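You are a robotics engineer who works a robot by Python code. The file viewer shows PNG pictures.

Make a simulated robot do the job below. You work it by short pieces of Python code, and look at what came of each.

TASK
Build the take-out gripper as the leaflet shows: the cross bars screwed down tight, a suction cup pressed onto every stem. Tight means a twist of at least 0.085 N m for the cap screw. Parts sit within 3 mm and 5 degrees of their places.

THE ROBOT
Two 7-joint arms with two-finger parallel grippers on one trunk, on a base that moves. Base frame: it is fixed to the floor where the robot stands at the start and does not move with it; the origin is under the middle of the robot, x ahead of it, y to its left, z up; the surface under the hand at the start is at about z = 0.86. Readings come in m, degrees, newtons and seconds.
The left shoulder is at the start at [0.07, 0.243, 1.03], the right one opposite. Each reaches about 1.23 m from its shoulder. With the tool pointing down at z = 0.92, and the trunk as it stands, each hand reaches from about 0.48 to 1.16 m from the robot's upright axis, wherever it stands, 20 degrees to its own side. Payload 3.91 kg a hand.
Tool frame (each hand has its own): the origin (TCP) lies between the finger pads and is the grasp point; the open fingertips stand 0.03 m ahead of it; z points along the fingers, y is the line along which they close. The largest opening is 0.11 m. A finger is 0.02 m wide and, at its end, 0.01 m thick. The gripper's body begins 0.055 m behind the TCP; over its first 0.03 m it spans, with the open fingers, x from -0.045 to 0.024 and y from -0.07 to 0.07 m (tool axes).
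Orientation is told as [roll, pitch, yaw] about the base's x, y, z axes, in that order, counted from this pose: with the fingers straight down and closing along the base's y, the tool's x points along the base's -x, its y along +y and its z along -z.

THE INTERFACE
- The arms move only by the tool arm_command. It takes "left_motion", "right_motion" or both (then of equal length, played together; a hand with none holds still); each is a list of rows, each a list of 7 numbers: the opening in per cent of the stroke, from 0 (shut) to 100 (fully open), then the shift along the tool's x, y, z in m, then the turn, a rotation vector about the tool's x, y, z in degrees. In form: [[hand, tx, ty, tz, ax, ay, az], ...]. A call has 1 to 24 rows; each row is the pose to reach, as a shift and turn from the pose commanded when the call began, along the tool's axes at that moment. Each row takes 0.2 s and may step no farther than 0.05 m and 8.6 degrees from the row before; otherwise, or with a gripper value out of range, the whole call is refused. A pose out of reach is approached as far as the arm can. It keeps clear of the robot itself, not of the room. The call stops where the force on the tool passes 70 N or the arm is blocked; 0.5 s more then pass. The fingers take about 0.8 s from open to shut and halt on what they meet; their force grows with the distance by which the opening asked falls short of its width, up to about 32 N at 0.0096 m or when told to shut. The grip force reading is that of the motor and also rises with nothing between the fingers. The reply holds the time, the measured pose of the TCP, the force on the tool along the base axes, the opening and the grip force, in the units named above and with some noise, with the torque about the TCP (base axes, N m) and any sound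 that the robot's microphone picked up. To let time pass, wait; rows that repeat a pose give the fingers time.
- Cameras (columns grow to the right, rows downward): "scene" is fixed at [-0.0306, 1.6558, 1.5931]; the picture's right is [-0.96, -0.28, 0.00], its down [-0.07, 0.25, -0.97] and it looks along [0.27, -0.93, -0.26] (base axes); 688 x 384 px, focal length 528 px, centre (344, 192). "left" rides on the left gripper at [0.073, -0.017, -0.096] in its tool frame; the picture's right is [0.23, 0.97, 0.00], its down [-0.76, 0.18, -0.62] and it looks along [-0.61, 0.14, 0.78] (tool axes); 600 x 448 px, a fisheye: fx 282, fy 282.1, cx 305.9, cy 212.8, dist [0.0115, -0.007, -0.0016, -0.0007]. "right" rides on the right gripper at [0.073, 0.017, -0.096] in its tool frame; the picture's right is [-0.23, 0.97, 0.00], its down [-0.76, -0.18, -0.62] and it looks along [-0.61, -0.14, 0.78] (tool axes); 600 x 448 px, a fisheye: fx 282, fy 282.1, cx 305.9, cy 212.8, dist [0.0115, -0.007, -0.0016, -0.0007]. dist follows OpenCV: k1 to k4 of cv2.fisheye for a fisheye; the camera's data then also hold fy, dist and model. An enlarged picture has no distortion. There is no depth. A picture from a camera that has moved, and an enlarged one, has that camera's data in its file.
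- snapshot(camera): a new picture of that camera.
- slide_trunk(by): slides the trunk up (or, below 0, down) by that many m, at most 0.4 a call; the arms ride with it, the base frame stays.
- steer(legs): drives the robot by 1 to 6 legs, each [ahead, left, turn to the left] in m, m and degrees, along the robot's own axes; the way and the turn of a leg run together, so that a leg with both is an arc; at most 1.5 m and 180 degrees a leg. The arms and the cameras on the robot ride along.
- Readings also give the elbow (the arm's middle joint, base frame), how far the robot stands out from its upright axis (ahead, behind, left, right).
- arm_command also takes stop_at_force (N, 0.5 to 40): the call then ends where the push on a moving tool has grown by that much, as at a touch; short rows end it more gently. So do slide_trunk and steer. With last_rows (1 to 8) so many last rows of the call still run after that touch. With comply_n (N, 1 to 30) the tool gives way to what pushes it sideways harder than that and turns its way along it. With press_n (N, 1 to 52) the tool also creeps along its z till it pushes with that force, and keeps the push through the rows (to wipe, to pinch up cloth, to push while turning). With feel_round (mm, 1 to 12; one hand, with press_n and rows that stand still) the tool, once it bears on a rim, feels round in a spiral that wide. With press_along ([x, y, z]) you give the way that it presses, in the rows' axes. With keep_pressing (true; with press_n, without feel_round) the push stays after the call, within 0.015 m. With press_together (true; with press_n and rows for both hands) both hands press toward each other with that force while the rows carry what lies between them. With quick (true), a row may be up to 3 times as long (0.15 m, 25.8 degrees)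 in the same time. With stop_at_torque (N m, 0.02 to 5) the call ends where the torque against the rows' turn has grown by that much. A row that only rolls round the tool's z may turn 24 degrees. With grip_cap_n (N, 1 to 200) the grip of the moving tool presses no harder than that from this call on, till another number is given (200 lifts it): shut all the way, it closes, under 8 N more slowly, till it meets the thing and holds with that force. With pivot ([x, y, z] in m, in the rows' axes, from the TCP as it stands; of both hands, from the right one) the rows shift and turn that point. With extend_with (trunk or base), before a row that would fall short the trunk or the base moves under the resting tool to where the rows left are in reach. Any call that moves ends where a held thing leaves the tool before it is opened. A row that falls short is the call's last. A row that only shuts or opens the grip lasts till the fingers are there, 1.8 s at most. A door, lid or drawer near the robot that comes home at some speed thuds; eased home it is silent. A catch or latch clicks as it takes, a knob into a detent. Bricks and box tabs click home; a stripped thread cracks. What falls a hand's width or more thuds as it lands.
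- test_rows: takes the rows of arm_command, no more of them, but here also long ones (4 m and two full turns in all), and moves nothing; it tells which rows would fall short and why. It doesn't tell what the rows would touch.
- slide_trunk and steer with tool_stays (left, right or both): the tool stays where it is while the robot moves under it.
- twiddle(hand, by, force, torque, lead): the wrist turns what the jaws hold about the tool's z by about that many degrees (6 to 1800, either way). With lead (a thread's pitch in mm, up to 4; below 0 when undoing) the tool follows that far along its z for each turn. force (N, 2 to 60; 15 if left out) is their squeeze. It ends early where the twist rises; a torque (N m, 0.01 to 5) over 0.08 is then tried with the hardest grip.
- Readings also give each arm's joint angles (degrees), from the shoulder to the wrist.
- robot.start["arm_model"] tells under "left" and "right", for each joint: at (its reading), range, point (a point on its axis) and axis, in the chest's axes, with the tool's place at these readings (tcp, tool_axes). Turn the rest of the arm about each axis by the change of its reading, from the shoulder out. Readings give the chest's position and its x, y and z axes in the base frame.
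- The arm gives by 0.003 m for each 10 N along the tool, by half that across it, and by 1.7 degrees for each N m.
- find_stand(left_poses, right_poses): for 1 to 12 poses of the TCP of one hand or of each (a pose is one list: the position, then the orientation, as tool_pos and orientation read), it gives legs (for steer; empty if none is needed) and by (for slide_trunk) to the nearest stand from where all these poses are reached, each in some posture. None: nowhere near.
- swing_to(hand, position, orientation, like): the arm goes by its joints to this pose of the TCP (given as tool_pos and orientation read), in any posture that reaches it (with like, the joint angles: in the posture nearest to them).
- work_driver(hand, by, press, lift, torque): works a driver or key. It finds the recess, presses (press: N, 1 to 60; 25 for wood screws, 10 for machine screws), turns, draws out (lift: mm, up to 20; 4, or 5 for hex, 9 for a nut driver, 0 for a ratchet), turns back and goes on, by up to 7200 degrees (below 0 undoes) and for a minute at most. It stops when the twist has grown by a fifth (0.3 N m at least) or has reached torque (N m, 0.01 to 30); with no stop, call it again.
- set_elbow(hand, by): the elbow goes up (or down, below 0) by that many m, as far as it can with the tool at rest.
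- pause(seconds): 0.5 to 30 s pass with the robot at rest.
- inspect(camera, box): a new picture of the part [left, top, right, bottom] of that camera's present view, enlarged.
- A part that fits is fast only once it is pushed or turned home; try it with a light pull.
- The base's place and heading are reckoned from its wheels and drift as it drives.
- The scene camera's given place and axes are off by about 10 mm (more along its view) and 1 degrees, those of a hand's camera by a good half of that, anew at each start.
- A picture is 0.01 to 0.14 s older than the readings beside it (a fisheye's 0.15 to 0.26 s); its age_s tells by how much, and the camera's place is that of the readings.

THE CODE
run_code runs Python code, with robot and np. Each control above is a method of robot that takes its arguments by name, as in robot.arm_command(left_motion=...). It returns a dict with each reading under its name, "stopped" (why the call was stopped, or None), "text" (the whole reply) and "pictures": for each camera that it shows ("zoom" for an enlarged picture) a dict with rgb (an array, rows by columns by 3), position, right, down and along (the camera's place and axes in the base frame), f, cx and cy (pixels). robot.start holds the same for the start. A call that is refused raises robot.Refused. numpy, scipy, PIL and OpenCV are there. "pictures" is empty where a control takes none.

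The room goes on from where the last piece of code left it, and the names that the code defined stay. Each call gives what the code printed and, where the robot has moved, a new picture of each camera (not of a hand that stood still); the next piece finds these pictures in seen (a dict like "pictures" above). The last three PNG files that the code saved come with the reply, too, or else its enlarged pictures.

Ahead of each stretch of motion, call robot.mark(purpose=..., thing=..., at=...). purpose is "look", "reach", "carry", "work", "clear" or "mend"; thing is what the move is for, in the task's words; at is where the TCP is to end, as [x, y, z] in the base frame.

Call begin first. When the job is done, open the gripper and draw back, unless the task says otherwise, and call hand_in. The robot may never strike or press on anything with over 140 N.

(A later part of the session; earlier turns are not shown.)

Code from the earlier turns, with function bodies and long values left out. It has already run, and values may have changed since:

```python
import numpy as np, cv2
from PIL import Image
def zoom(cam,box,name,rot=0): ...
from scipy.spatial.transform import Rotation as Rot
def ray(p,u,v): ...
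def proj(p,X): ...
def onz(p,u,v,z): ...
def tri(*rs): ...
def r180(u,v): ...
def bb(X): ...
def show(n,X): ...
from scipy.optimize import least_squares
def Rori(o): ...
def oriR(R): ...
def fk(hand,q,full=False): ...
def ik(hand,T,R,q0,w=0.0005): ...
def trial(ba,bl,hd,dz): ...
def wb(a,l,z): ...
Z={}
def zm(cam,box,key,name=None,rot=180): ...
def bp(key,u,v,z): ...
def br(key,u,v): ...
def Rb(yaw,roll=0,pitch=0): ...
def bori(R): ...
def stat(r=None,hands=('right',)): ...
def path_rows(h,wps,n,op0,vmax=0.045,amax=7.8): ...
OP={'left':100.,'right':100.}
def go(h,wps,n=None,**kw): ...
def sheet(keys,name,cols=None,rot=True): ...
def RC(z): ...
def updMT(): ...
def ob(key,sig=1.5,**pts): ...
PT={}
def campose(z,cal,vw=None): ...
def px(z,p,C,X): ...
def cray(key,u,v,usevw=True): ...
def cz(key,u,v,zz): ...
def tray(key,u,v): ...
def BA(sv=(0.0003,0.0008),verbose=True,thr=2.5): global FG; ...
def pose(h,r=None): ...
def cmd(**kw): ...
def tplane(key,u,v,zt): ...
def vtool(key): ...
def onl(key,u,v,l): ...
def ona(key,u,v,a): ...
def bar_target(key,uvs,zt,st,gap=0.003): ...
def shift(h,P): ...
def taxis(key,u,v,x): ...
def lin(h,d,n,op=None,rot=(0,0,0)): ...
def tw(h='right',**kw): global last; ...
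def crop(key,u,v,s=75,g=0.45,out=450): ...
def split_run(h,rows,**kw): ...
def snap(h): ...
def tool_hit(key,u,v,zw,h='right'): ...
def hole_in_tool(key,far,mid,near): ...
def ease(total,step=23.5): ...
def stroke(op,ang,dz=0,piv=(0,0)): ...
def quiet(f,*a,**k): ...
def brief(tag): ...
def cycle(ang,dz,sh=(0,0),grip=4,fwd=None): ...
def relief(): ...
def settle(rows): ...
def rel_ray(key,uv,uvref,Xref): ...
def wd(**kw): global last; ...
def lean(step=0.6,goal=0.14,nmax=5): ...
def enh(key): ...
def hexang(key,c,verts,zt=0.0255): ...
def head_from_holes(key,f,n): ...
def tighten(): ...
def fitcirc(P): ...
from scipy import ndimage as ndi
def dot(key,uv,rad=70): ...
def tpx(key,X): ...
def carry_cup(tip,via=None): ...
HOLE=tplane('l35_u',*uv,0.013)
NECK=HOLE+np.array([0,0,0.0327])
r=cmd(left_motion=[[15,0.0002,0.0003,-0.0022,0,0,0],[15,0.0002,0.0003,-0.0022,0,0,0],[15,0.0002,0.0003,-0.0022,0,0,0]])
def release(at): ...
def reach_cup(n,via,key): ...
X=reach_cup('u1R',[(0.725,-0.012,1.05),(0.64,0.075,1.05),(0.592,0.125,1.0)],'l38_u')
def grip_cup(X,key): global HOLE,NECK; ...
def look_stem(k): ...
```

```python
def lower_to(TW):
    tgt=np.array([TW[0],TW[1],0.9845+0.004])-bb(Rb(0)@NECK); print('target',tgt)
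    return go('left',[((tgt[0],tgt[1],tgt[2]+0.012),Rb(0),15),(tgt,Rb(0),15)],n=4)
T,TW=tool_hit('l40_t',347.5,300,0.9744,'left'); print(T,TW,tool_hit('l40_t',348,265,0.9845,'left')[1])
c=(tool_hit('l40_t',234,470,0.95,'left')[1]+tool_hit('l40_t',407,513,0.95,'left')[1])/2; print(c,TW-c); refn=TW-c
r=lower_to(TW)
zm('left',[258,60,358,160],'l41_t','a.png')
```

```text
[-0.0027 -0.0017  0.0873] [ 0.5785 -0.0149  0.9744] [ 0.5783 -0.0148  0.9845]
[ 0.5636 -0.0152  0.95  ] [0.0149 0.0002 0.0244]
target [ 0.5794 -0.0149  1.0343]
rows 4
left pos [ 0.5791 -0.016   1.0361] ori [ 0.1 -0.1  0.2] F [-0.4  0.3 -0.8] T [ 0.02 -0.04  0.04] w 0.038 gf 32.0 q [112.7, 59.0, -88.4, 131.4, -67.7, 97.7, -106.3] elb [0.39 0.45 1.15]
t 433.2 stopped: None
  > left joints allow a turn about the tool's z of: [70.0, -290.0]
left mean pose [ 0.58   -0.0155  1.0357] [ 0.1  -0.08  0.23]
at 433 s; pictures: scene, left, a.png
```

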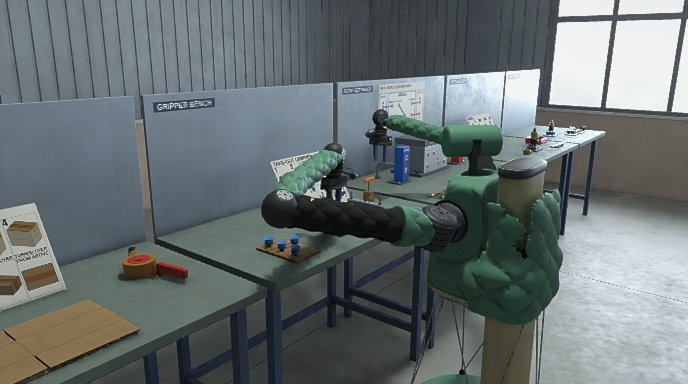

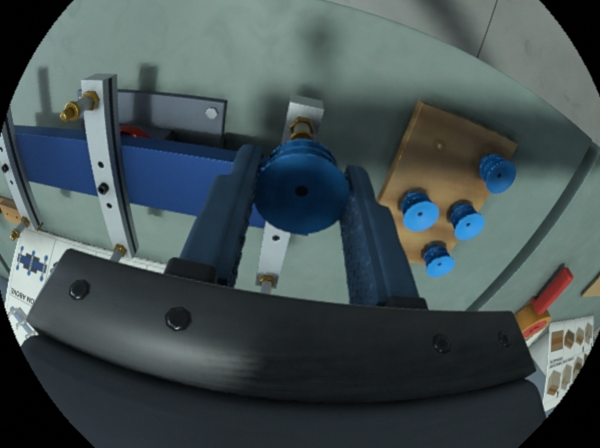

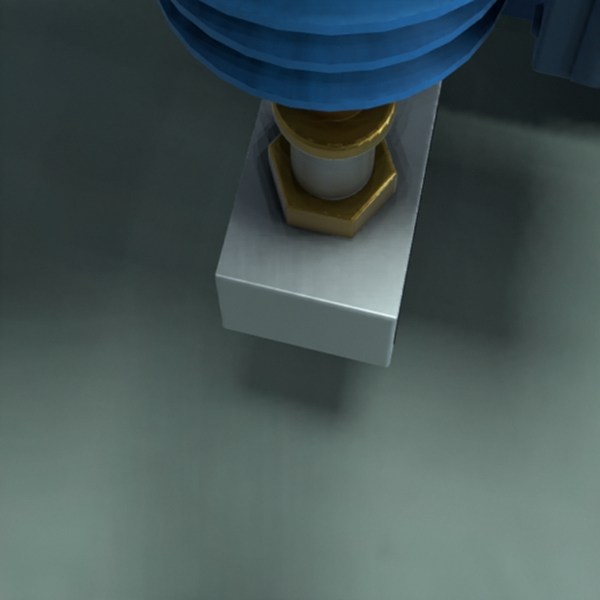

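```python
def press_cup(tipW,key):
    p,R=pose('left'); mv=R.T@(wb(tipW[0],tipW[1],0.9845)-p)-NECK; print('move',mv)
    if np.linalg.norm(mv[:2])>0.004: return None
    robot.mark(purpose='work',thing='suction cup',at=wb(tipW[0],tipW[1],1.02).tolist())
    rows=[[15,mv[0]*0.8,mv[1]*0.8,0.001,0,0,0]]+[[15,mv[0],mv[1],mv[2]+d,0,0,0] for d in (-0.002,0,0.002,0.004,0.006,0.008,0.01,0.012,0.014,0.0155)]
    r=cmd(left_motion=rows,stop_at_force=18)
    zm('left',[220,120,380,280],key,'a.png'); print(dot(key,(293,316)),'neck z',bb(pose('left')[0]+pose('left')[1]@NECK)); return r
c=(tool_hit('l41_t',215,274,0.95,'left')[1]+tool_hit('l41_t',399,318,0.95,'left')[1])/2; print(c)
r=press_cup(c+refn,'l42_u')
```

```text
[ 0.5642 -0.0165  0.95  ]
move [ 0.     -0.0008  0.0054]
left pos [ 0.5788 -0.015   1.0193] ori [ 0.1 -0.2 -0.2] F [-4.1  1.8 13.9] T [ 0.18 -0.02  0.05] w 0.038 gf 32.1 q [111.2, 59.2, -88.7, 132.0, -69.4, 96.9, -106.6] elb [0.4  0.45 1.14]
t 435.7 stopped: None
  > left joints allow a turn about the tool's z of: [60.0, -290.0]
  > heard: snap
left mean pose [ 0.5791 -0.0154  1.0193] [ 0.09 -0.21 -0.2 ]
((np.float64(290.5526127415891), np.float64(324.6879026485326)), np.int64(1397)) neck z [ 0.5782 -0.0154  0.9735]
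at 436 s; pictures: scene, left, a.png
```

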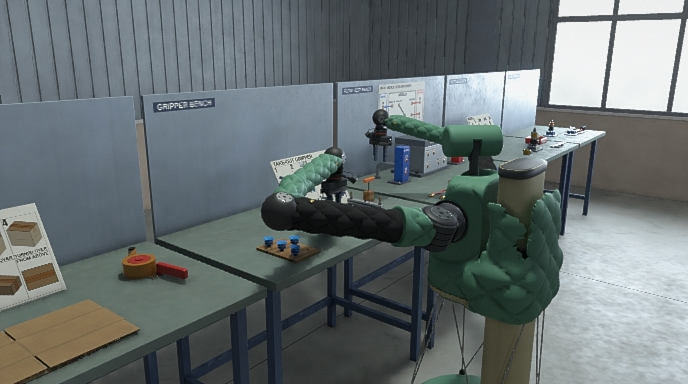

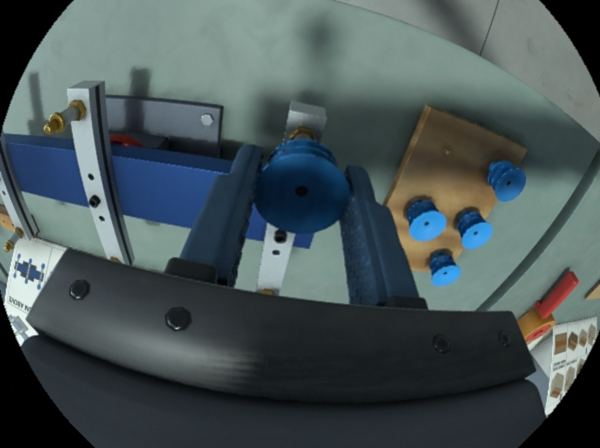

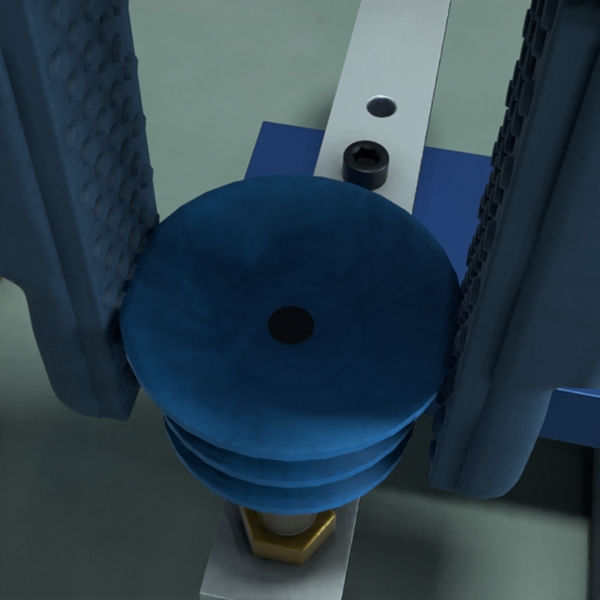

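```python
def release(at):
    robot.mark(purpose='clear',thing='suction cup',at=wb(*at).tolist())
    quiet(cmd,left_motion=[[35,0,0,-0.003,0,0,0],[52,0,0,-0.006,0,0,0]])
release((0.58,-0.012,1.055))
X=reach_cup('u3L',[(0.582,-0.012,1.055),(0.65,0.10,1.06),(0.72,0.19,1.005)],'l43_u')
```

```text
13 every row is in reach
left pos [0.7258 0.2018 0.9165] ori [ 0.3  0.1 -0. ] F [-0.8 -0.1 -0.2] T [ 0.02  0.04 -0.01] w 0.0548 gf 0.2 q [102.2, 70.7, -94.8, 112.7, -84.2, 94.7, -138.5] elb [0.32 0.5  1.07]
t 440.6 stopped: None
  > left joints allow a turn about the tool's z of: [30.0, -310.0]
left mean pose [0.7258 0.2009 0.9163] [ 0.3   0.09 -0.03]
(np.float64(303.31439393939394), np.float64(312.5712121212121)) 1320 [-0.0014 -0.001   0.0136] [0.7272 0.1999 0.9027]
at 441 s; pictures: scene, left, a.png
```

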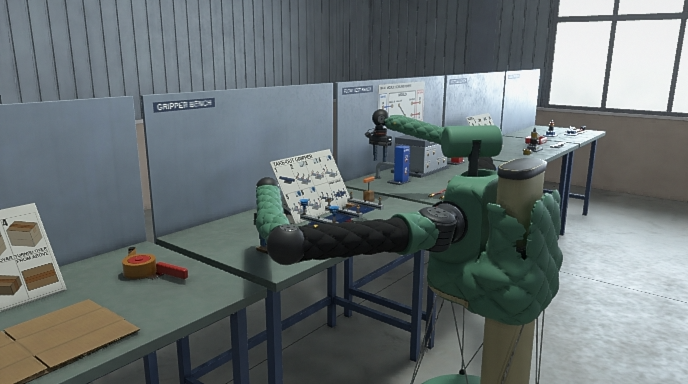

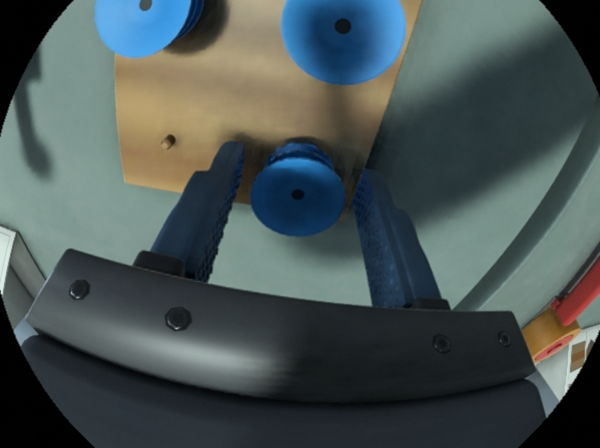

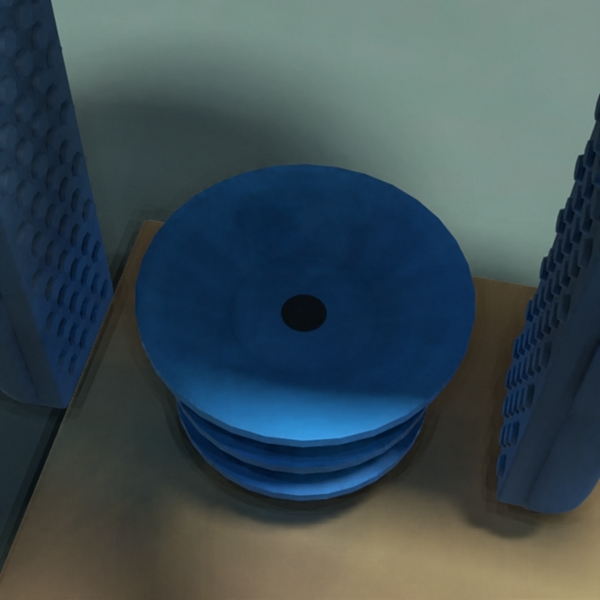

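```python
tMf=np.array([0.7385,-0.174,0.9845]); tMn=np.array([0.578,-0.174,0.9845]); tRf=np.array([0.7397,-0.3337,0.9845]); tRn=np.array([0.5793,-0.3337,0.9845])
if grip_cup(X,'l44_u'):
    carry_cup(tMf,[(0.727,0.175,1.02),(0.73,0.06,1.082),(0.735,-0.07,1.085)]); look_stem('l45'); zm('left',[270,0,370,90],'l45_b','b.png')
```

```text
left pos [0.7277 0.1998 0.9154] ori [ 0.2  0.2 -0. ] F [1.4 1.1 1.3] T [ 0.05 -0.05 -0.02] w 0.0381 gf 31.8 q [102.0, 70.5, -94.7, 112.4, -84.1, 94.6, -138.5] elb [0.32 0.5  1.07]
t 442.1 stopped: None
  > left joints allow a turn about the tool's z of: [30.0, -310.0]
left mean pose [0.7282 0.1999 0.9154] [0.22 0.18 0.05]
hole (np.float64(293.8235730170497), np.float64(314.004447739066)) 1349 [-0.0003 -0.0001  0.0127] neck [-0.0004 -0.0002  0.0454]
15 every row is in reach
left pos [ 0.7384 -0.1741  1.0644] ori [-0.2 -0.3 -0. ] F [-1.4  0.1 -0.7] T [ 0.02 -0.02  0.  ] w 0.0381 gf 31.6 q [110.3, 35.7, -89.2, 107.6, -71.0, 96.4, -107.4] elb [0.55 0.29 1.19]
t 446.0 stopped: None
  > left joints allow a turn about the tool's z of: [60.0, -310.0]
left mean pose [ 0.7381 -0.1745  1.0637] [-0.19 -0.24 -0.02]
hole px ((np.float64(293.72501823486505), np.float64(314.18380743982493)), np.int64(1371))
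at 446 s; pictures: scene, left, a.png, b.png
```

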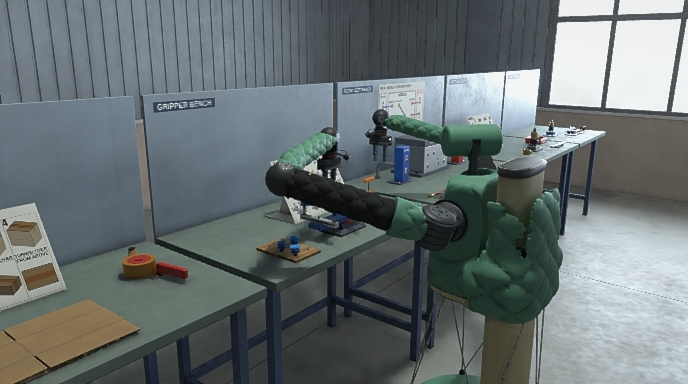

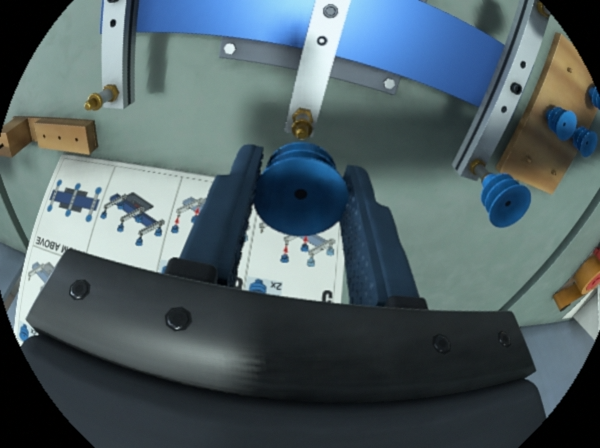

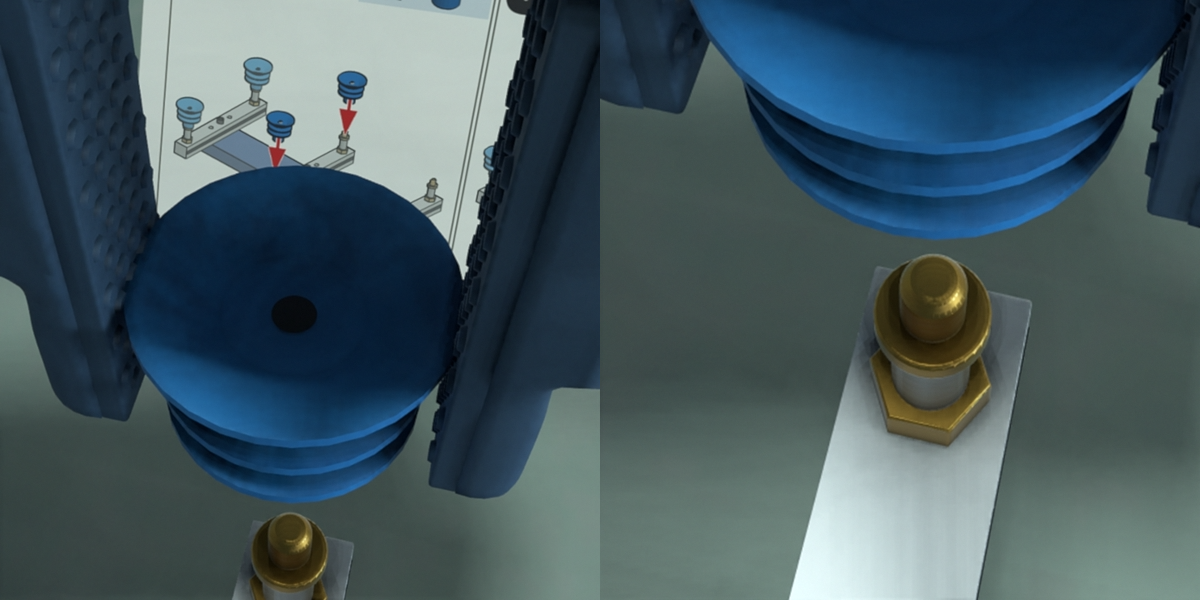

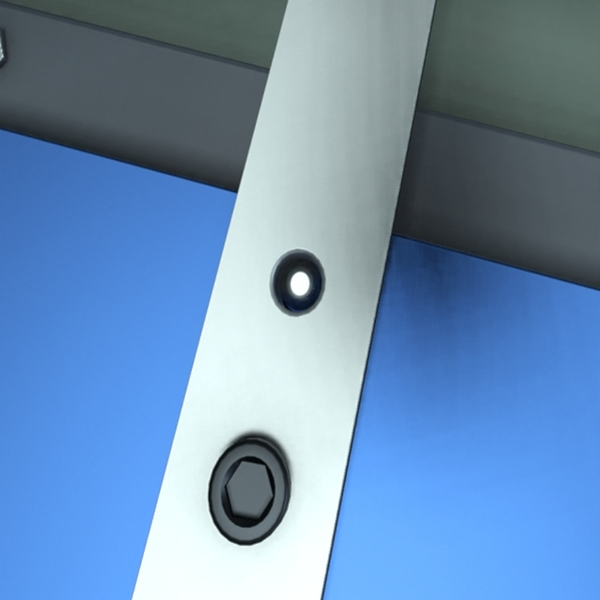

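```python
def press_direct(TW,key):
    p,R=pose('left'); Rt=Rb(bori(R)[2]); rv=np.degrees(Rot.from_matrix(R.T@Rt).as_rotvec())
    mv=R.T@(wb(TW[0],TW[1],0.9845)-Rt@NECK-p); dn=R.T@np.array([0,0,-1.]); print('move',mv,'rot',rv)
    if np.linalg.norm(mv[:2])>0.006: return None
    robot.mark(purpose='work',thing='suction cup',at=wb(TW[0],TW[1],1.02).tolist())
    h=mv@dn; lat=mv-h*dn; rows=[]
    ds=list(np.linspace(-h,-0.005,7)[1:])+[-0.0025,0,0.002,0.004,0.006,0.008,0.01,0.012,0.014,0.0155]
    for i,d in enumerate(ds):
        s=min(1,(i+1)/3); rows.append([15,*(lat*s+(h+d)*dn),*(rv*s)])
    r=cmd(left_motion=rows,stop_at_force=18)
    zm('left',[220,120,380,280],key,'a.png'); print(dot(key,(293,316)),'neck z',bb(pose('left')[0]+pose('left')[1]@NECK)); return r
T,TW=tool_hit('l45_t',333,276,0.9845,'left'); print(T,TW,tool_hit('l45_b',297.5,283,0.95,'left')[1])
r=press_direct(TW,'l46_u')
```

```text
[-0.0018 -0.0001  0.0792] [ 0.7402 -0.1749  0.9845] [ 0.682 -0.175  0.95 ]
move [-0.0016 -0.      0.0338] rot [-0.1887  0.2381 -0.0004]
left pos [ 0.7375 -0.1745  1.0202] ori [ 0.3 -0.1  0. ] F [-0.6 -4.9 13.1] T [ 0.17 -0.04 -0.01] w 0.0381 gf 32.4 q [107.3, 36.0, -90.4, 109.2, -74.1, 94.5, -106.7] elb [0.55 0.29 1.17]
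t 449.5 stopped: None
  > left joints allow a turn about the tool's z of: [60.0, -300.0]
  > heard: snap
left mean pose [ 0.7382 -0.1751  1.02  ] [ 0.26 -0.14 -0.01]
((np.float64(294.0552727272727), np.float64(313.9818181818182)), np.int64(1375)) neck z [ 0.7387 -0.1751  0.9746]
at 450 s; pictures: scene, left, a.png
```

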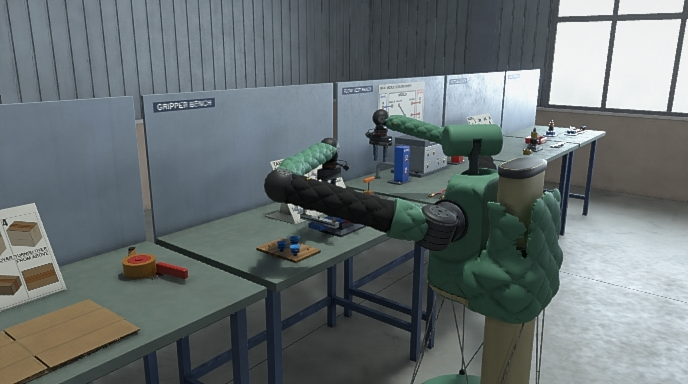

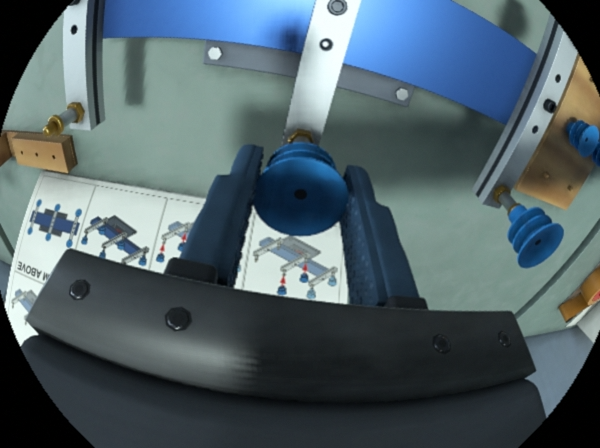

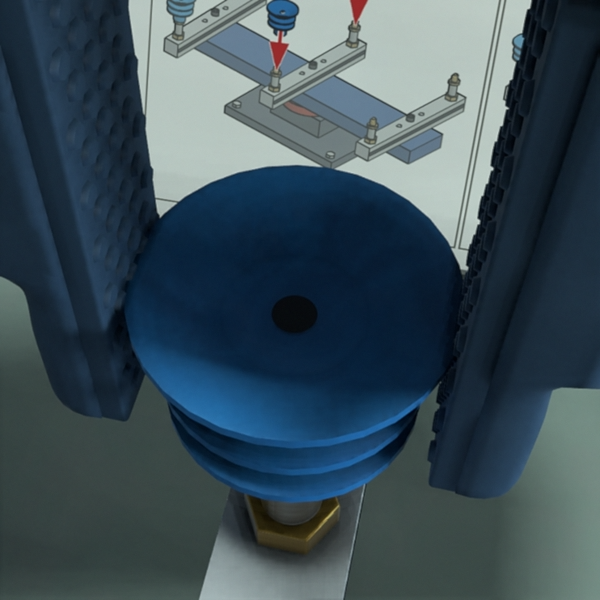

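```python
release((0.735,-0.172,1.06))
X=reach_cup('u1L',[(0.733,-0.17,1.06),(0.665,0.0,1.072),(0.597,0.18,1.015)],'l47_u')
```

```text
17 every row is in reach
left pos [0.5876 0.2017 0.9136] ori [-0.3 -0.1 -0.1] F [-0.6 -0.3  0.2] T [-0.01 -0.   -0.02] w 0.055 gf 0.0 q [99.9, 83.1, -90.4, 129.7, -83.2, 95.9, -133.7] elb [0.21 0.53 1.05]
t 454.6 stopped: None
  > left joints allow a turn about the tool's z of: [30.0, -300.0]
left mean pose [0.5881 0.2013 0.9137] [-0.3  -0.13 -0.04]
(np.float64(316.60913705583755), np.float64(307.7795503988397)) 1379 [-0.0006 -0.0028  0.011 ] [0.5888 0.1985 0.9027]
at 455 s; pictures: scene, left, a.png
```

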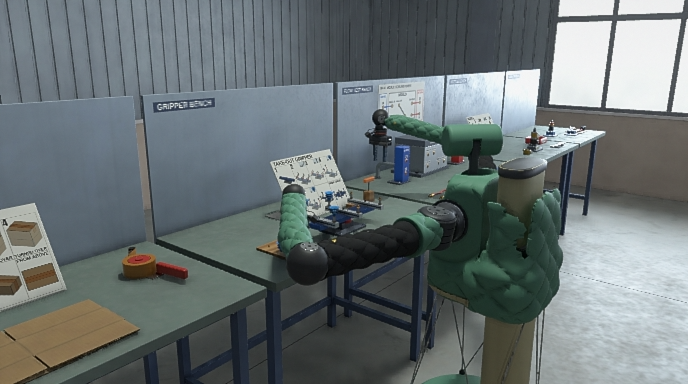

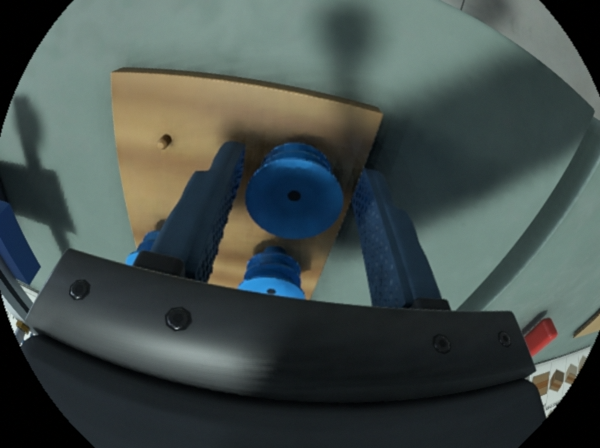

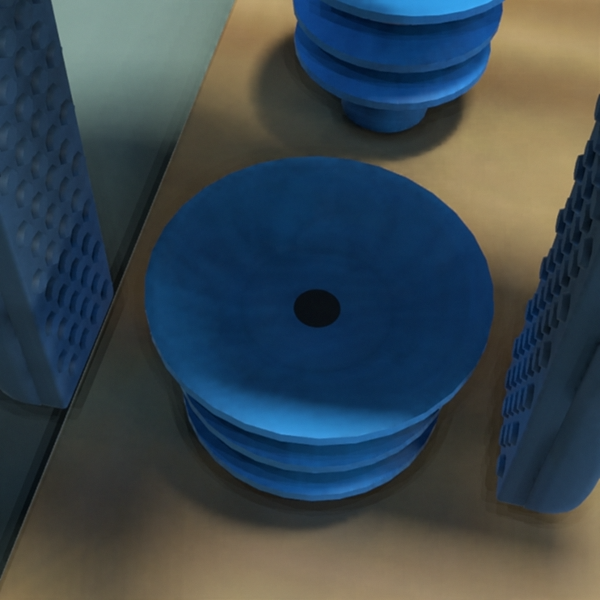

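```python
if grip_cup(X,'l48_u'):
    carry_cup(tMn+[0.002,0,0],[(0.588,0.175,1.02),(0.585,0.06,1.082),(0.582,-0.07,1.085)]); look_stem('l49')
```

```text
left pos [0.5875 0.1976 0.916 ] ori [-0.3  0.  -0.1] F [0.3 0.4 0.2] T [-0.02  0.06 -0.01] w 0.0378 gf 32.2 q [99.9, 82.7, -90.2, 129.6, -82.9, 96.1, -133.3] elb [0.21 0.53 1.05]
t 456.2 stopped: None
  > left joints allow a turn about the tool's z of: [30.0, -300.0]
left mean pose [0.5885 0.1977 0.9152] [-0.37  0.02 -0.1 ]
hole (np.float64(287.90896159317214), np.float64(322.8385490753912)) 1406 [0.0013 0.0003 0.0125] neck [0.0013 0.0005 0.0452]
15 every row is in reach
left pos [ 0.5796 -0.174   1.0625] ori [-0.1  0.  -0. ] F [-0.7  0.6  0.1] T [ 0.01  0.02 -0.01] w 0.0378 gf 32.4 q [113.9, 39.9, -86.9, 126.5, -64.7, 93.4, -92.7] elb [0.51 0.32 1.21]
t 460.1 stopped: None
  > left joints allow a turn about the tool's z of: [80.0, -300.0]
left mean pose [ 0.5799 -0.1744  1.062 ] [-0.05  0.02  0.01]
hole px ((np.float64(288.1744350282486), np.float64(322.2789548022599)), np.int64(1416))
at 460 s; pictures: scene, left, a.png
```

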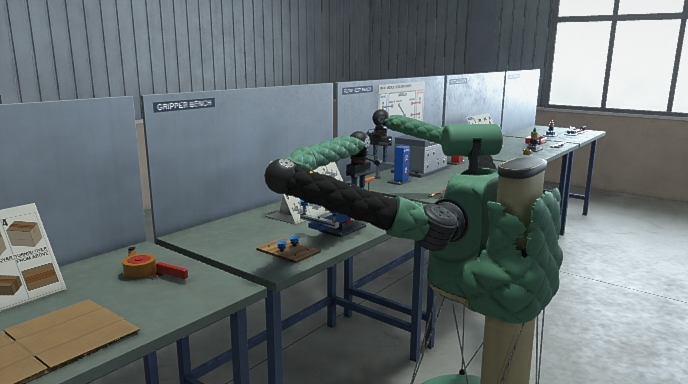

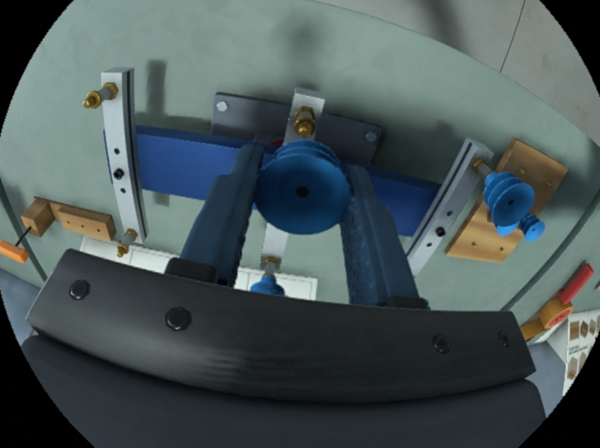

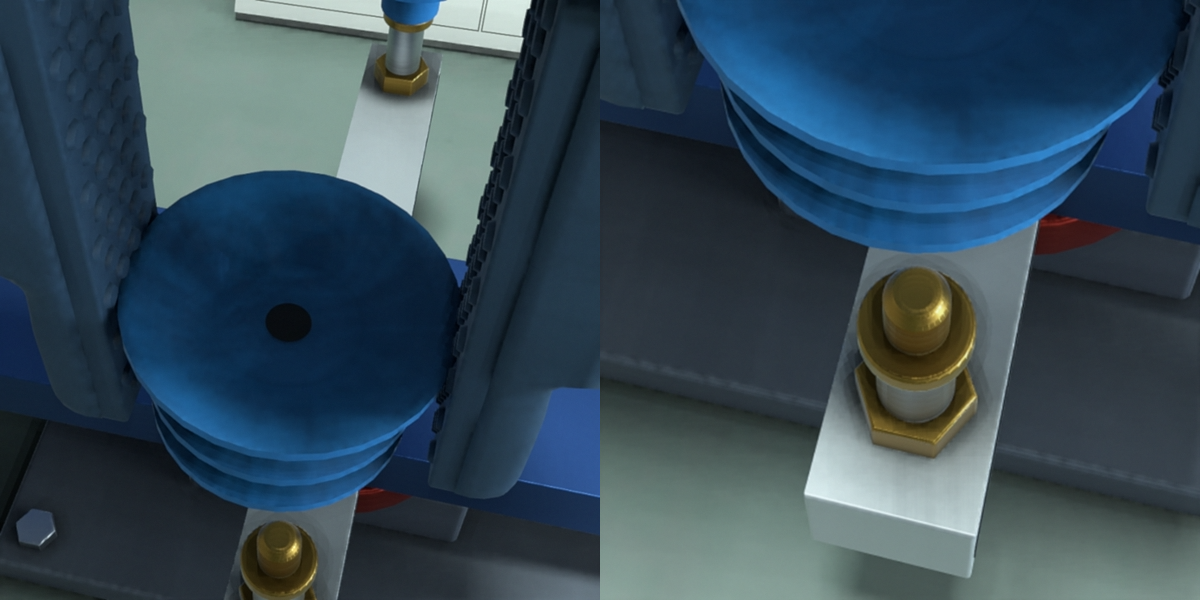

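```python
def lower_edge(key):
    im=Z[key]['rgb'][::-1,::-1].astype(float); f=ndi.gaussian_filter((im[...,2]-im[...,0])/(im.sum(2)+30),1.0)
    pts=[]
    for a in np.radians(np.arange(-62,63,3)):
        rr=np.arange(290,150,-0.25); u=335+rr*np.sin(a); v=20+rr*np.cos(a)
        s=ndi.map_coordinates(f,[v,u],order=1)
        if s[:40].max()>0.2: continue
        i=np.argmax(s>0.25)
        if i>0: pts.append((u[i],v[i]))
    return np.array(pts)
def ridge(key,hole,dz=0.0155,rad=None):
    E=lower_edge(key); P=np.array([tplane(key,*uv,hole[2]+dz) for uv in E])
    c,r_=fitcirc(P)
    s=least_squares(lambda x: np.linalg.norm(P[:,:2]-x[:2],axis=1)-(rad or x[2]),[c[0],c[1],r_],loss='soft_l1',f_scale=0.0001)
    print(key,len(E),'centre-hole',((s.x[:2]-hole[:2])*1e3).round(2),'r',s.x[2].round(4),'rms',(np.sqrt(np.mean(s.fun**2))*1e3).round(3)); return s.x[:2]-hole[:2],E
HS={}
for k,zt in (('l35',0.013),('l40',0.0131),('l45',0.0127),('l49',0.0125)):
    uv,ar=dot(k+'_u',(293,316)); HS[k]=tplane(k+'_u',*uv,zt); ridge(k+'_t',HS[k]); d,E=ridge(k+'_t',HS[k],rad=0.017)
im=Z['l49_t']['rgb'][::-1,::-1].copy()
for u,v in E: cv2.circle(im,(int(u),int(v)),2,(255,0,0),-1)
Image.fromarray(im).save('a.png'); sheet(['l47_u','l48_u'],'b.png')
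```

```text
l35_t 41 centre-hole [ 0.7  -0.08] r 0.0164 rms 0.597
l35_t 41 centre-hole [ 0.03 -0.04] r 0.0171 rms 0.554
l40_t 41 centre-hole [-2.79 -0.98] r 0.0197 rms 0.658
l40_t 41 centre-hole [ 0.12 -0.35] r 0.0197 rms 1.149
l45_t 41 centre-hole [ 0.67 -0.22] r 0.0165 rms 0.559
l45_t 41 centre-hole [ 0.07 -0.16] r 0.0172 rms 0.522
l49_t 39 centre-hole [-4.31  0.08] r 0.0213 rms 0.644
l49_t 39 centre-hole [0.22 0.48] r 0.0217 rms 1.454
at 460 s; pictures: a.png, b.png
```

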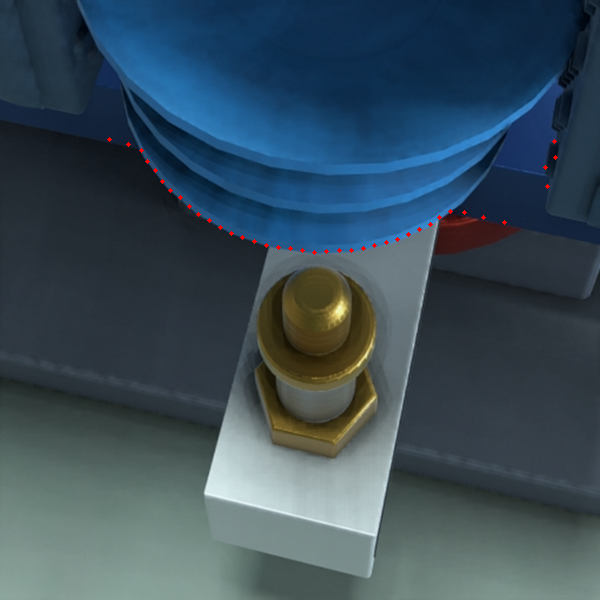

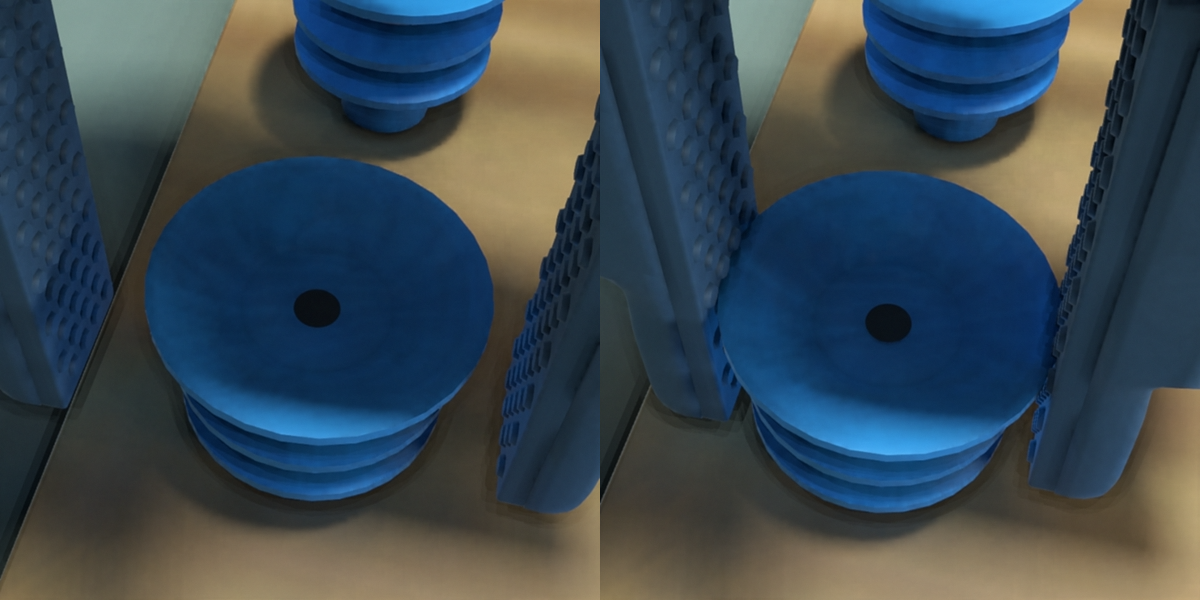

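```python
def ridge(key,hole,dz=0.0155,rad=0.017,lim=(-50,26)):
    E=lower_edge(key); a=np.degrees(np.arctan2(E[:,0]-335,E[:,1]-20)); E=E[(a>lim[0])&(a<lim[1])]
    P=np.array([tplane(key,*uv,hole[2]+dz) for uv in E])
    s=least_squares(lambda x: np.linalg.norm(P[:,:2]-x[:2],axis=1)-rad,hole[:2],loss='soft_l1',f_scale=0.00005)
    print(key,len(E),'centre-hole mm',((s.x[:2]-hole[:2])*1e3).round(2),'rms',(np.sqrt(np.mean(s.fun**2))*1e3).round(3)); return s.x[:2]-hole[:2]
for k in ('l35','l40','l45','l49'): d=ridge(k+'_t',HS[k])
print(HS)
print(tool_hit('l49_t',316.5,290,0.9845,'left'),tool_hit('l49_t',316.5,322,0.9744,'left'))
c=(tool_hit('l49_t',204,493,0.95,'left')[1]+tool_hit('l49_t',377,537,0.95,'left')[1])/2; print(c+refn)
```

```text
l35_t 25 centre-hole mm [ 0.06 -0.11] rms 0.045
l40_t 25 centre-hole mm [ 0.12 -0.17] rms 0.064
l45_t 25 centre-hole mm [ 0.1  -0.21] rms 0.035
l49_t 26 centre-hole mm [0.2  0.57] rms 0.046
{'l35': array([-0.0002,  0.    ,  0.013 ]), 'l40': array([0.001 , 0.    , 0.0131]), 'l45': array([-0.0003, -0.0001,  0.0127]), 'l49': array([0.0012, 0.0003, 0.0125])}
(array([0.0009, 0.0012, 0.0775]), array([ 0.579 , -0.1732,  0.9845])) (array([0.0006, 0.0013, 0.0876]), array([ 0.5793, -0.1732,  0.9744]))
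[ 0.5791 -0.1732  0.9744]
at 460 s; pictures: none, as the robot has not moved
```

```python
def press_direct(TW,key,tilt=(0,0)):
    global NECK
    AX=np.array([tilt[0],tilt[1],0.0155]); AX/=np.linalg.norm(AX); NECK=HOLE+0.0327*AX
    p,R=pose('left'); Rt=Rot.align_vectors([[0,0,-1.]],[R@AX])[0].as_matrix()@R; rv=np.degrees(Rot.from_matrix(R.T@Rt).as_rotvec())
    mv=R.T@(wb(TW[0],TW[1],0.9845)-Rt@NECK-p); dn=R.T@np.array([0,0,-1.]); print('move',mv,'rot',rv)
    if np.linalg.norm(mv[:2])>0.006: return None
    robot.mark(purpose='work',thing='suction cup',at=wb(TW[0],TW[1],1.02).tolist())
    h=mv@dn; lat=mv-h*dn; rows=[]
    ds=list(np.linspace(-h,-0.005,7)[1:])+[-0.0025,0,0.002,0.004,0.006,0.008,0.01,0.012,0.014,0.0155]
    for i,d in enumerate(ds):
        s=min(1,(i+1)/3); rows.append([15,*(lat*s+(h+d)*dn),*(rv*s)])
    r=cmd(left_motion=rows,stop_at_force=18)
    zm('left',[220,120,380,280],key,'a.png'); print(dot(key,(293,316)),'neck z',bb(pose('left')[0]+pose('left')[1]@NECK)); return r
REF=np.array([0.00009,-0.00016])
HOLE=HS['l49']
r=press_direct(np.array([0.5791,-0.1732]),'l50_u',d-REF)
```

```text
move [-0.0003  0.0015  0.0323] rot [ 2.6586 -0.4391  0.0013]
left pos [ 0.5799 -0.1738  1.0205] ori [-3.  -0.4 -0.1] F [ 1.2 -7.1 12.2] T [-0.33  0.04  0.02] w 0.0378 gf 31.9 q [110.6, 41.5, -88.2, 129.1, -69.0, 88.9, -92.5] elb [0.51 0.34 1.18]
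t 463.6 stopped: None
  > left joints allow a turn about the tool's z of: [80.0, -300.0]
  > heard: snap
left mean pose [ 0.5795 -0.1741  1.0194] [-3.01 -0.4  -0.1 ]
((np.float64(288.41338028169014), np.float64(322.34647887323945)), np.int64(1420)) neck z [ 0.5784 -0.1747  0.9742]
at 464 s; pictures: scene, left, a.png
```

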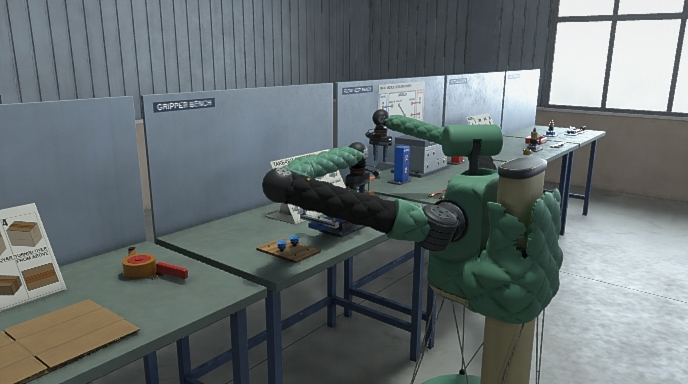

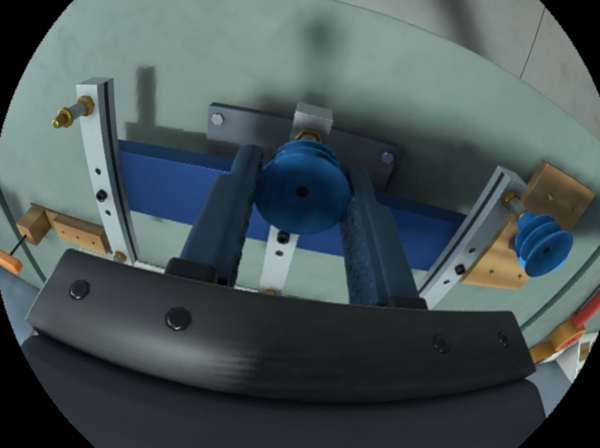

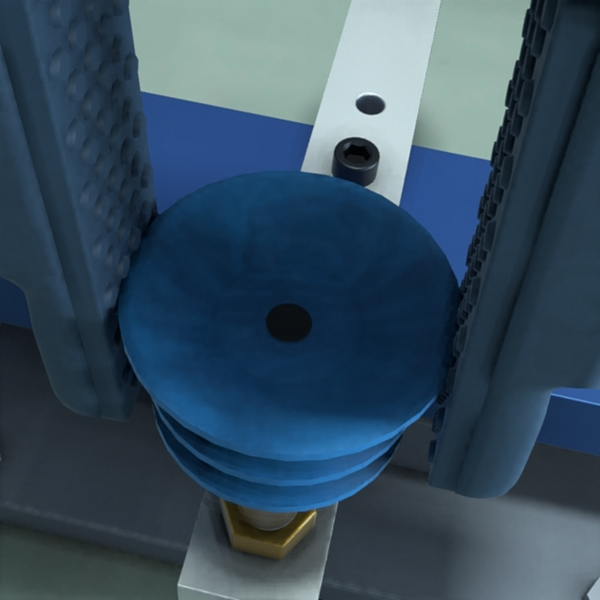

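```python
release((0.58,-0.172,1.06))
X=reach_cup('u2R',[(0.582,-0.17,1.06),(0.62,-0.02,1.072),(0.653,0.115,1.015)],'l51_u')
```

```text
15 every row is in reach
left pos [0.6566 0.1283 0.9146] ori [-0.2  0.2  0.1] F [-0.2  0.7  0.3] T [-0.01 -0.02  0.02] w 0.0552 gf 0.1 q [101.2, 71.2, -93.1, 124.2, -82.9, 93.8, -127.2] elb [0.32 0.5  1.07]
t 468.6 stopped: None
  > left joints allow a turn about the tool's z of: [40.0, -300.0]
left mean pose [0.6565 0.1283 0.9148] [-0.2   0.14  0.12]
(np.float64(304.8064275037369), np.float64(299.87070254110614)) 1338 [-0.0022 -0.001   0.0121] [0.6587 0.1272 0.9027]
at 469 s; pictures: scene, left, a.png
```

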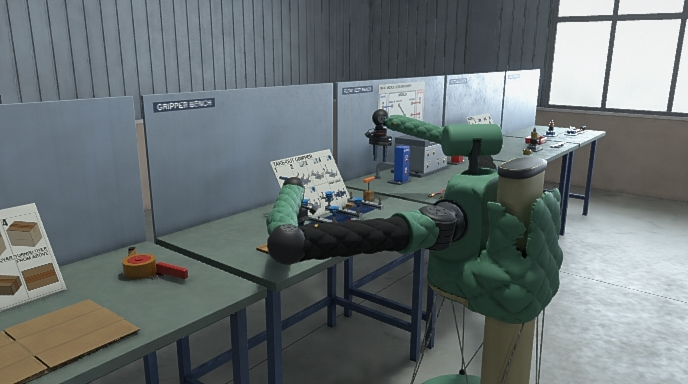

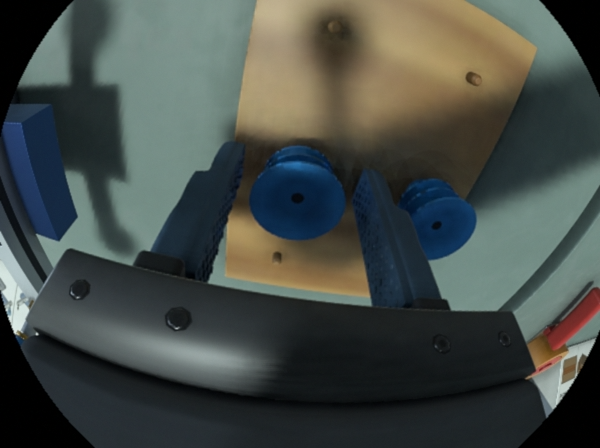

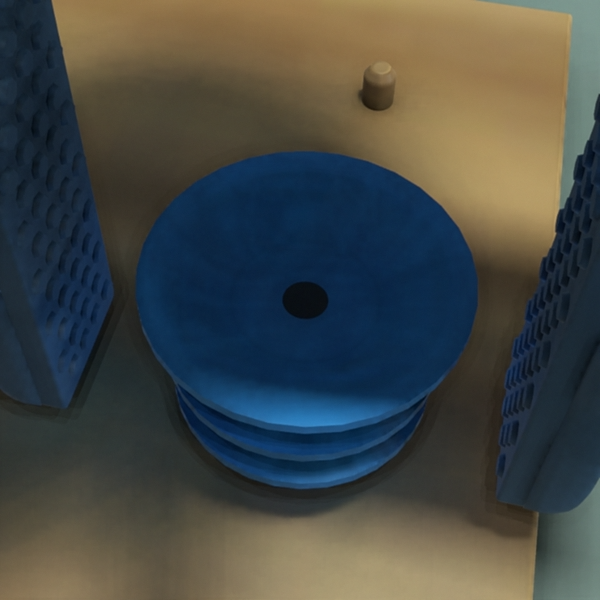

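```python
def grip_cup(X,key):
    global HOLE,NECK
    dz=X[2]-0.013
    r=cmd(left_motion=[[48,X[0]*0.8,X[1]*0.8,dz*0.8,0,0,0],[43,X[0],X[1],dz,0,0,0],[36,X[0],X[1],dz,0,0,0],[24,X[0],X[1],dz,0,0,0],[15,X[0],X[1],dz,0,0,0]])
    zm('left',[220,120,380,280],key); uv,ar=dot(key,(293,316)); HOLE=tool_hit(key,*uv,0.9027,'left')[0]
    NECK=HOLE+pose('left')[1].T@np.array([0,0,-0.0327]); print('hole',uv,ar,HOLE,'neck',NECK)
    return 0.034<r['left_width']<0.041
if grip_cup(X,'l52_u'):
    carry_cup(tRf+[0.001,0,0],[(0.659,0.11,1.02),(0.675,0.0,1.082),(0.715,-0.21,1.087)]); look_stem('l53')
    uv,ar=dot('l53_u',(293,316)); HOLE=tplane('l53_u',*uv,HOLE[2]); d=ridge('l53_t',HOLE)
```

```text
left pos [0.6574 0.13   0.916 ] ori [0.1 0.2 0.1] F [0.4 0.7 2.2] T [-0.02  0.04 -0.01] w 0.0378 gf 31.7 q [101.2, 70.9, -93.0, 124.0, -83.0, 94.1, -127.2] elb [0.32 0.5  1.07]
t 470.1 stopped: None
  > left joints allow a turn about the tool's z of: [40.0, -300.0]
left mean pose [0.6581 0.1288 0.9155] [0.04 0.22 0.14]
hole (np.float64(292.6264450867052), np.float64(316.8800578034682)) 1384 [ 0.0001 -0.      0.0128] neck [-0.     -0.      0.0455]
17 every row is in reach
left pos [ 0.7405 -0.3334  1.0654] ori [-0.3 -0.1  0.1] F [-0.  -0.4 -0.4] T [-0.03 -0.02  0.02] w 0.0378 gf 31.8 q [110.7, 19.8, -89.6, 98.8, -70.1, 93.7, -100.7] elb [0.6  0.16 1.21]
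t 474.5 stopped: None
  > left joints allow a turn about the tool's z of: [70.0, -310.0]
left mean pose [ 0.7411 -0.3332  1.0658] [-0.23 -0.11  0.1 ]
hole px ((np.float64(292.7718023255814), np.float64(316.62572674418607)), np.int64(1376))
l53_t 25 centre-hole mm [-0.02 -0.08] rms 0.039
at 475 s; pictures: scene, left, a.png
```

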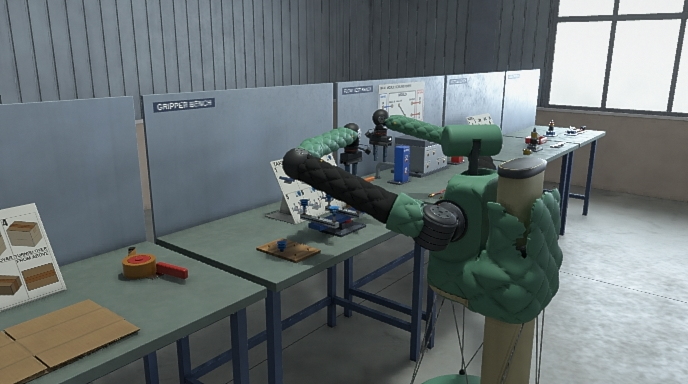

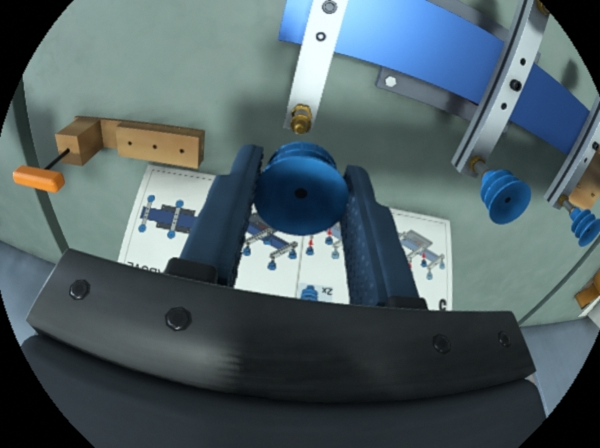

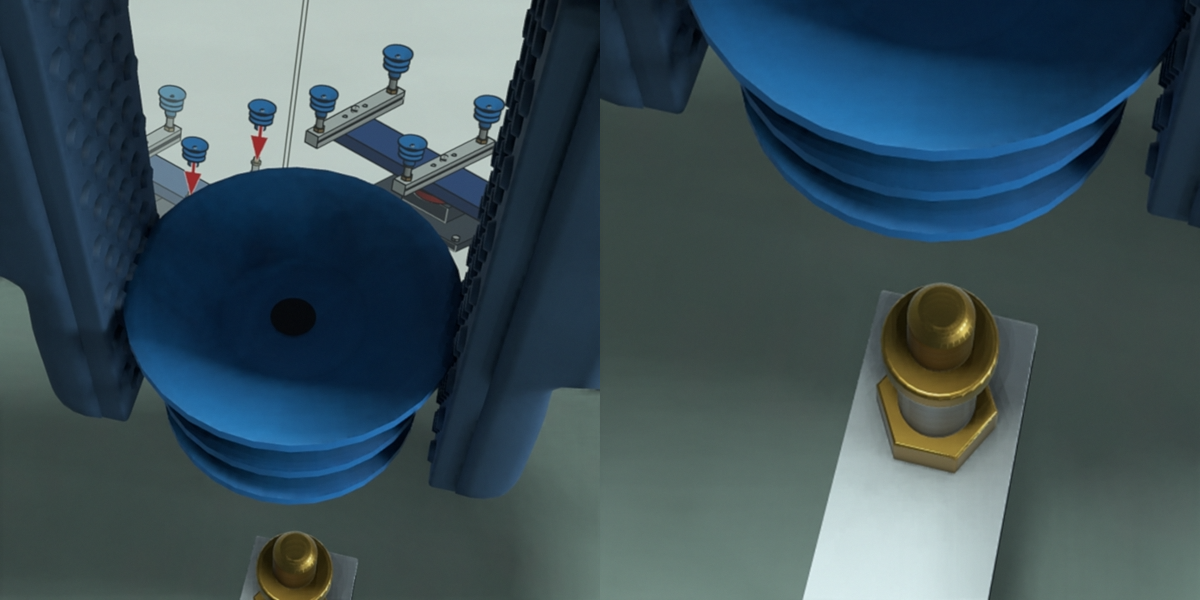

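```python
T,TW=tool_hit('l53_t',340,305,0.9845,'left'); print(T,TW,tool_hit('l53_t',340,337,0.9744,'left')[1])
r=press_direct(TW,'l54_u',d-REF)
```

```text
[ 0.0005 -0.0014  0.0813] [ 0.7408 -0.3349  0.9845] [ 0.741  -0.3351  0.9744]
move [ 0.0003 -0.0015  0.0358] rot [ 0.0777  0.5333 -0.0023]
left pos [ 0.7391 -0.3352  1.0205] ori [-0.5  0.2  0.1] F [-0.7 -5.7 16. ] T [0.02 0.01 0.02] w 0.0378 gf 31.4 q [107.8, 20.0, -90.8, 100.5, -72.7, 91.4, -99.7] elb [0.61 0.16 1.19]
t 478.1 stopped: None
  > left joints allow a turn about the tool's z of: [70.0, -310.0]
  > heard: snap
left mean pose [ 0.7391 -0.3349  1.0199] [-0.46  0.23  0.12]
((np.float64(293.26953981008035), np.float64(316.5989773557341)), np.int64(1369)) neck z [ 0.7391 -0.3352  0.9745]
at 478 s; pictures: scene, left, a.png
```

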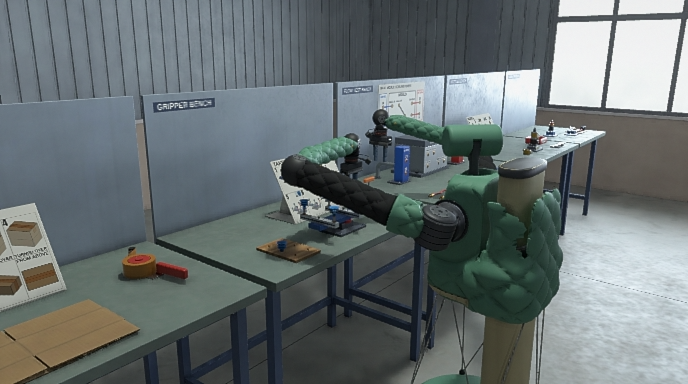

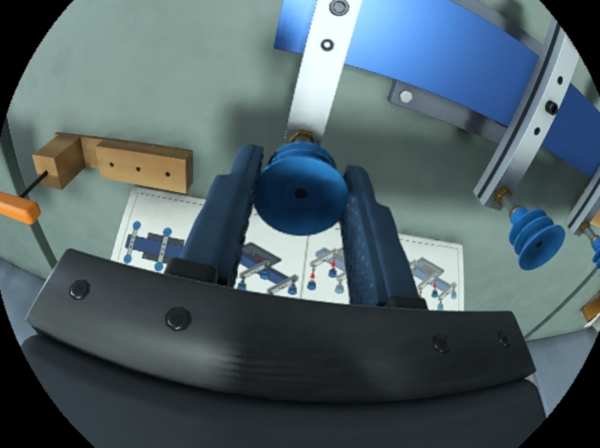

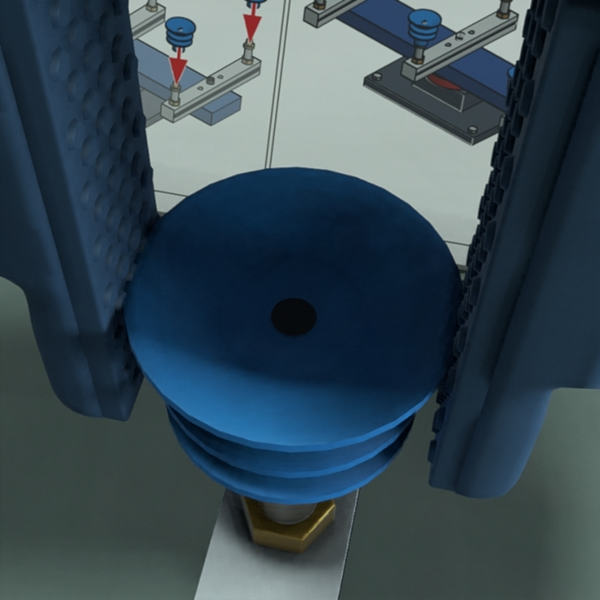

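```python
release((0.737,-0.332,1.06))
X=reach_cup('u2L',[(0.736,-0.33,1.06),(0.70,-0.17,1.075),(0.668,0.03,1.072),(0.658,0.18,1.015)],'l55_u')
```

```text
21 every row is in reach
left pos [0.6576 0.2    0.917 ] ori [-0.1 -0.1  0.1] F [-0.2 -0.2 -0.3] T [ 0.01 -0.02  0.02] w 0.055 gf 0.2 q [99.9, 76.7, -91.6, 121.4, -84.2, 95.4, -135.6] elb [0.27 0.52 1.06]
t 484.4 stopped: None
  > left joints allow a turn about the tool's z of: [30.0, -300.0]
left mean pose [0.6586 0.1999 0.9165] [ 0.   -0.06  0.12]
(np.float64(295.6145755071375), np.float64(328.12321562734786)) 1331 [ 0.001  -0.0006  0.0138] [0.6577 0.1993 0.9027]
at 484 s; pictures: scene, left, a.png
```

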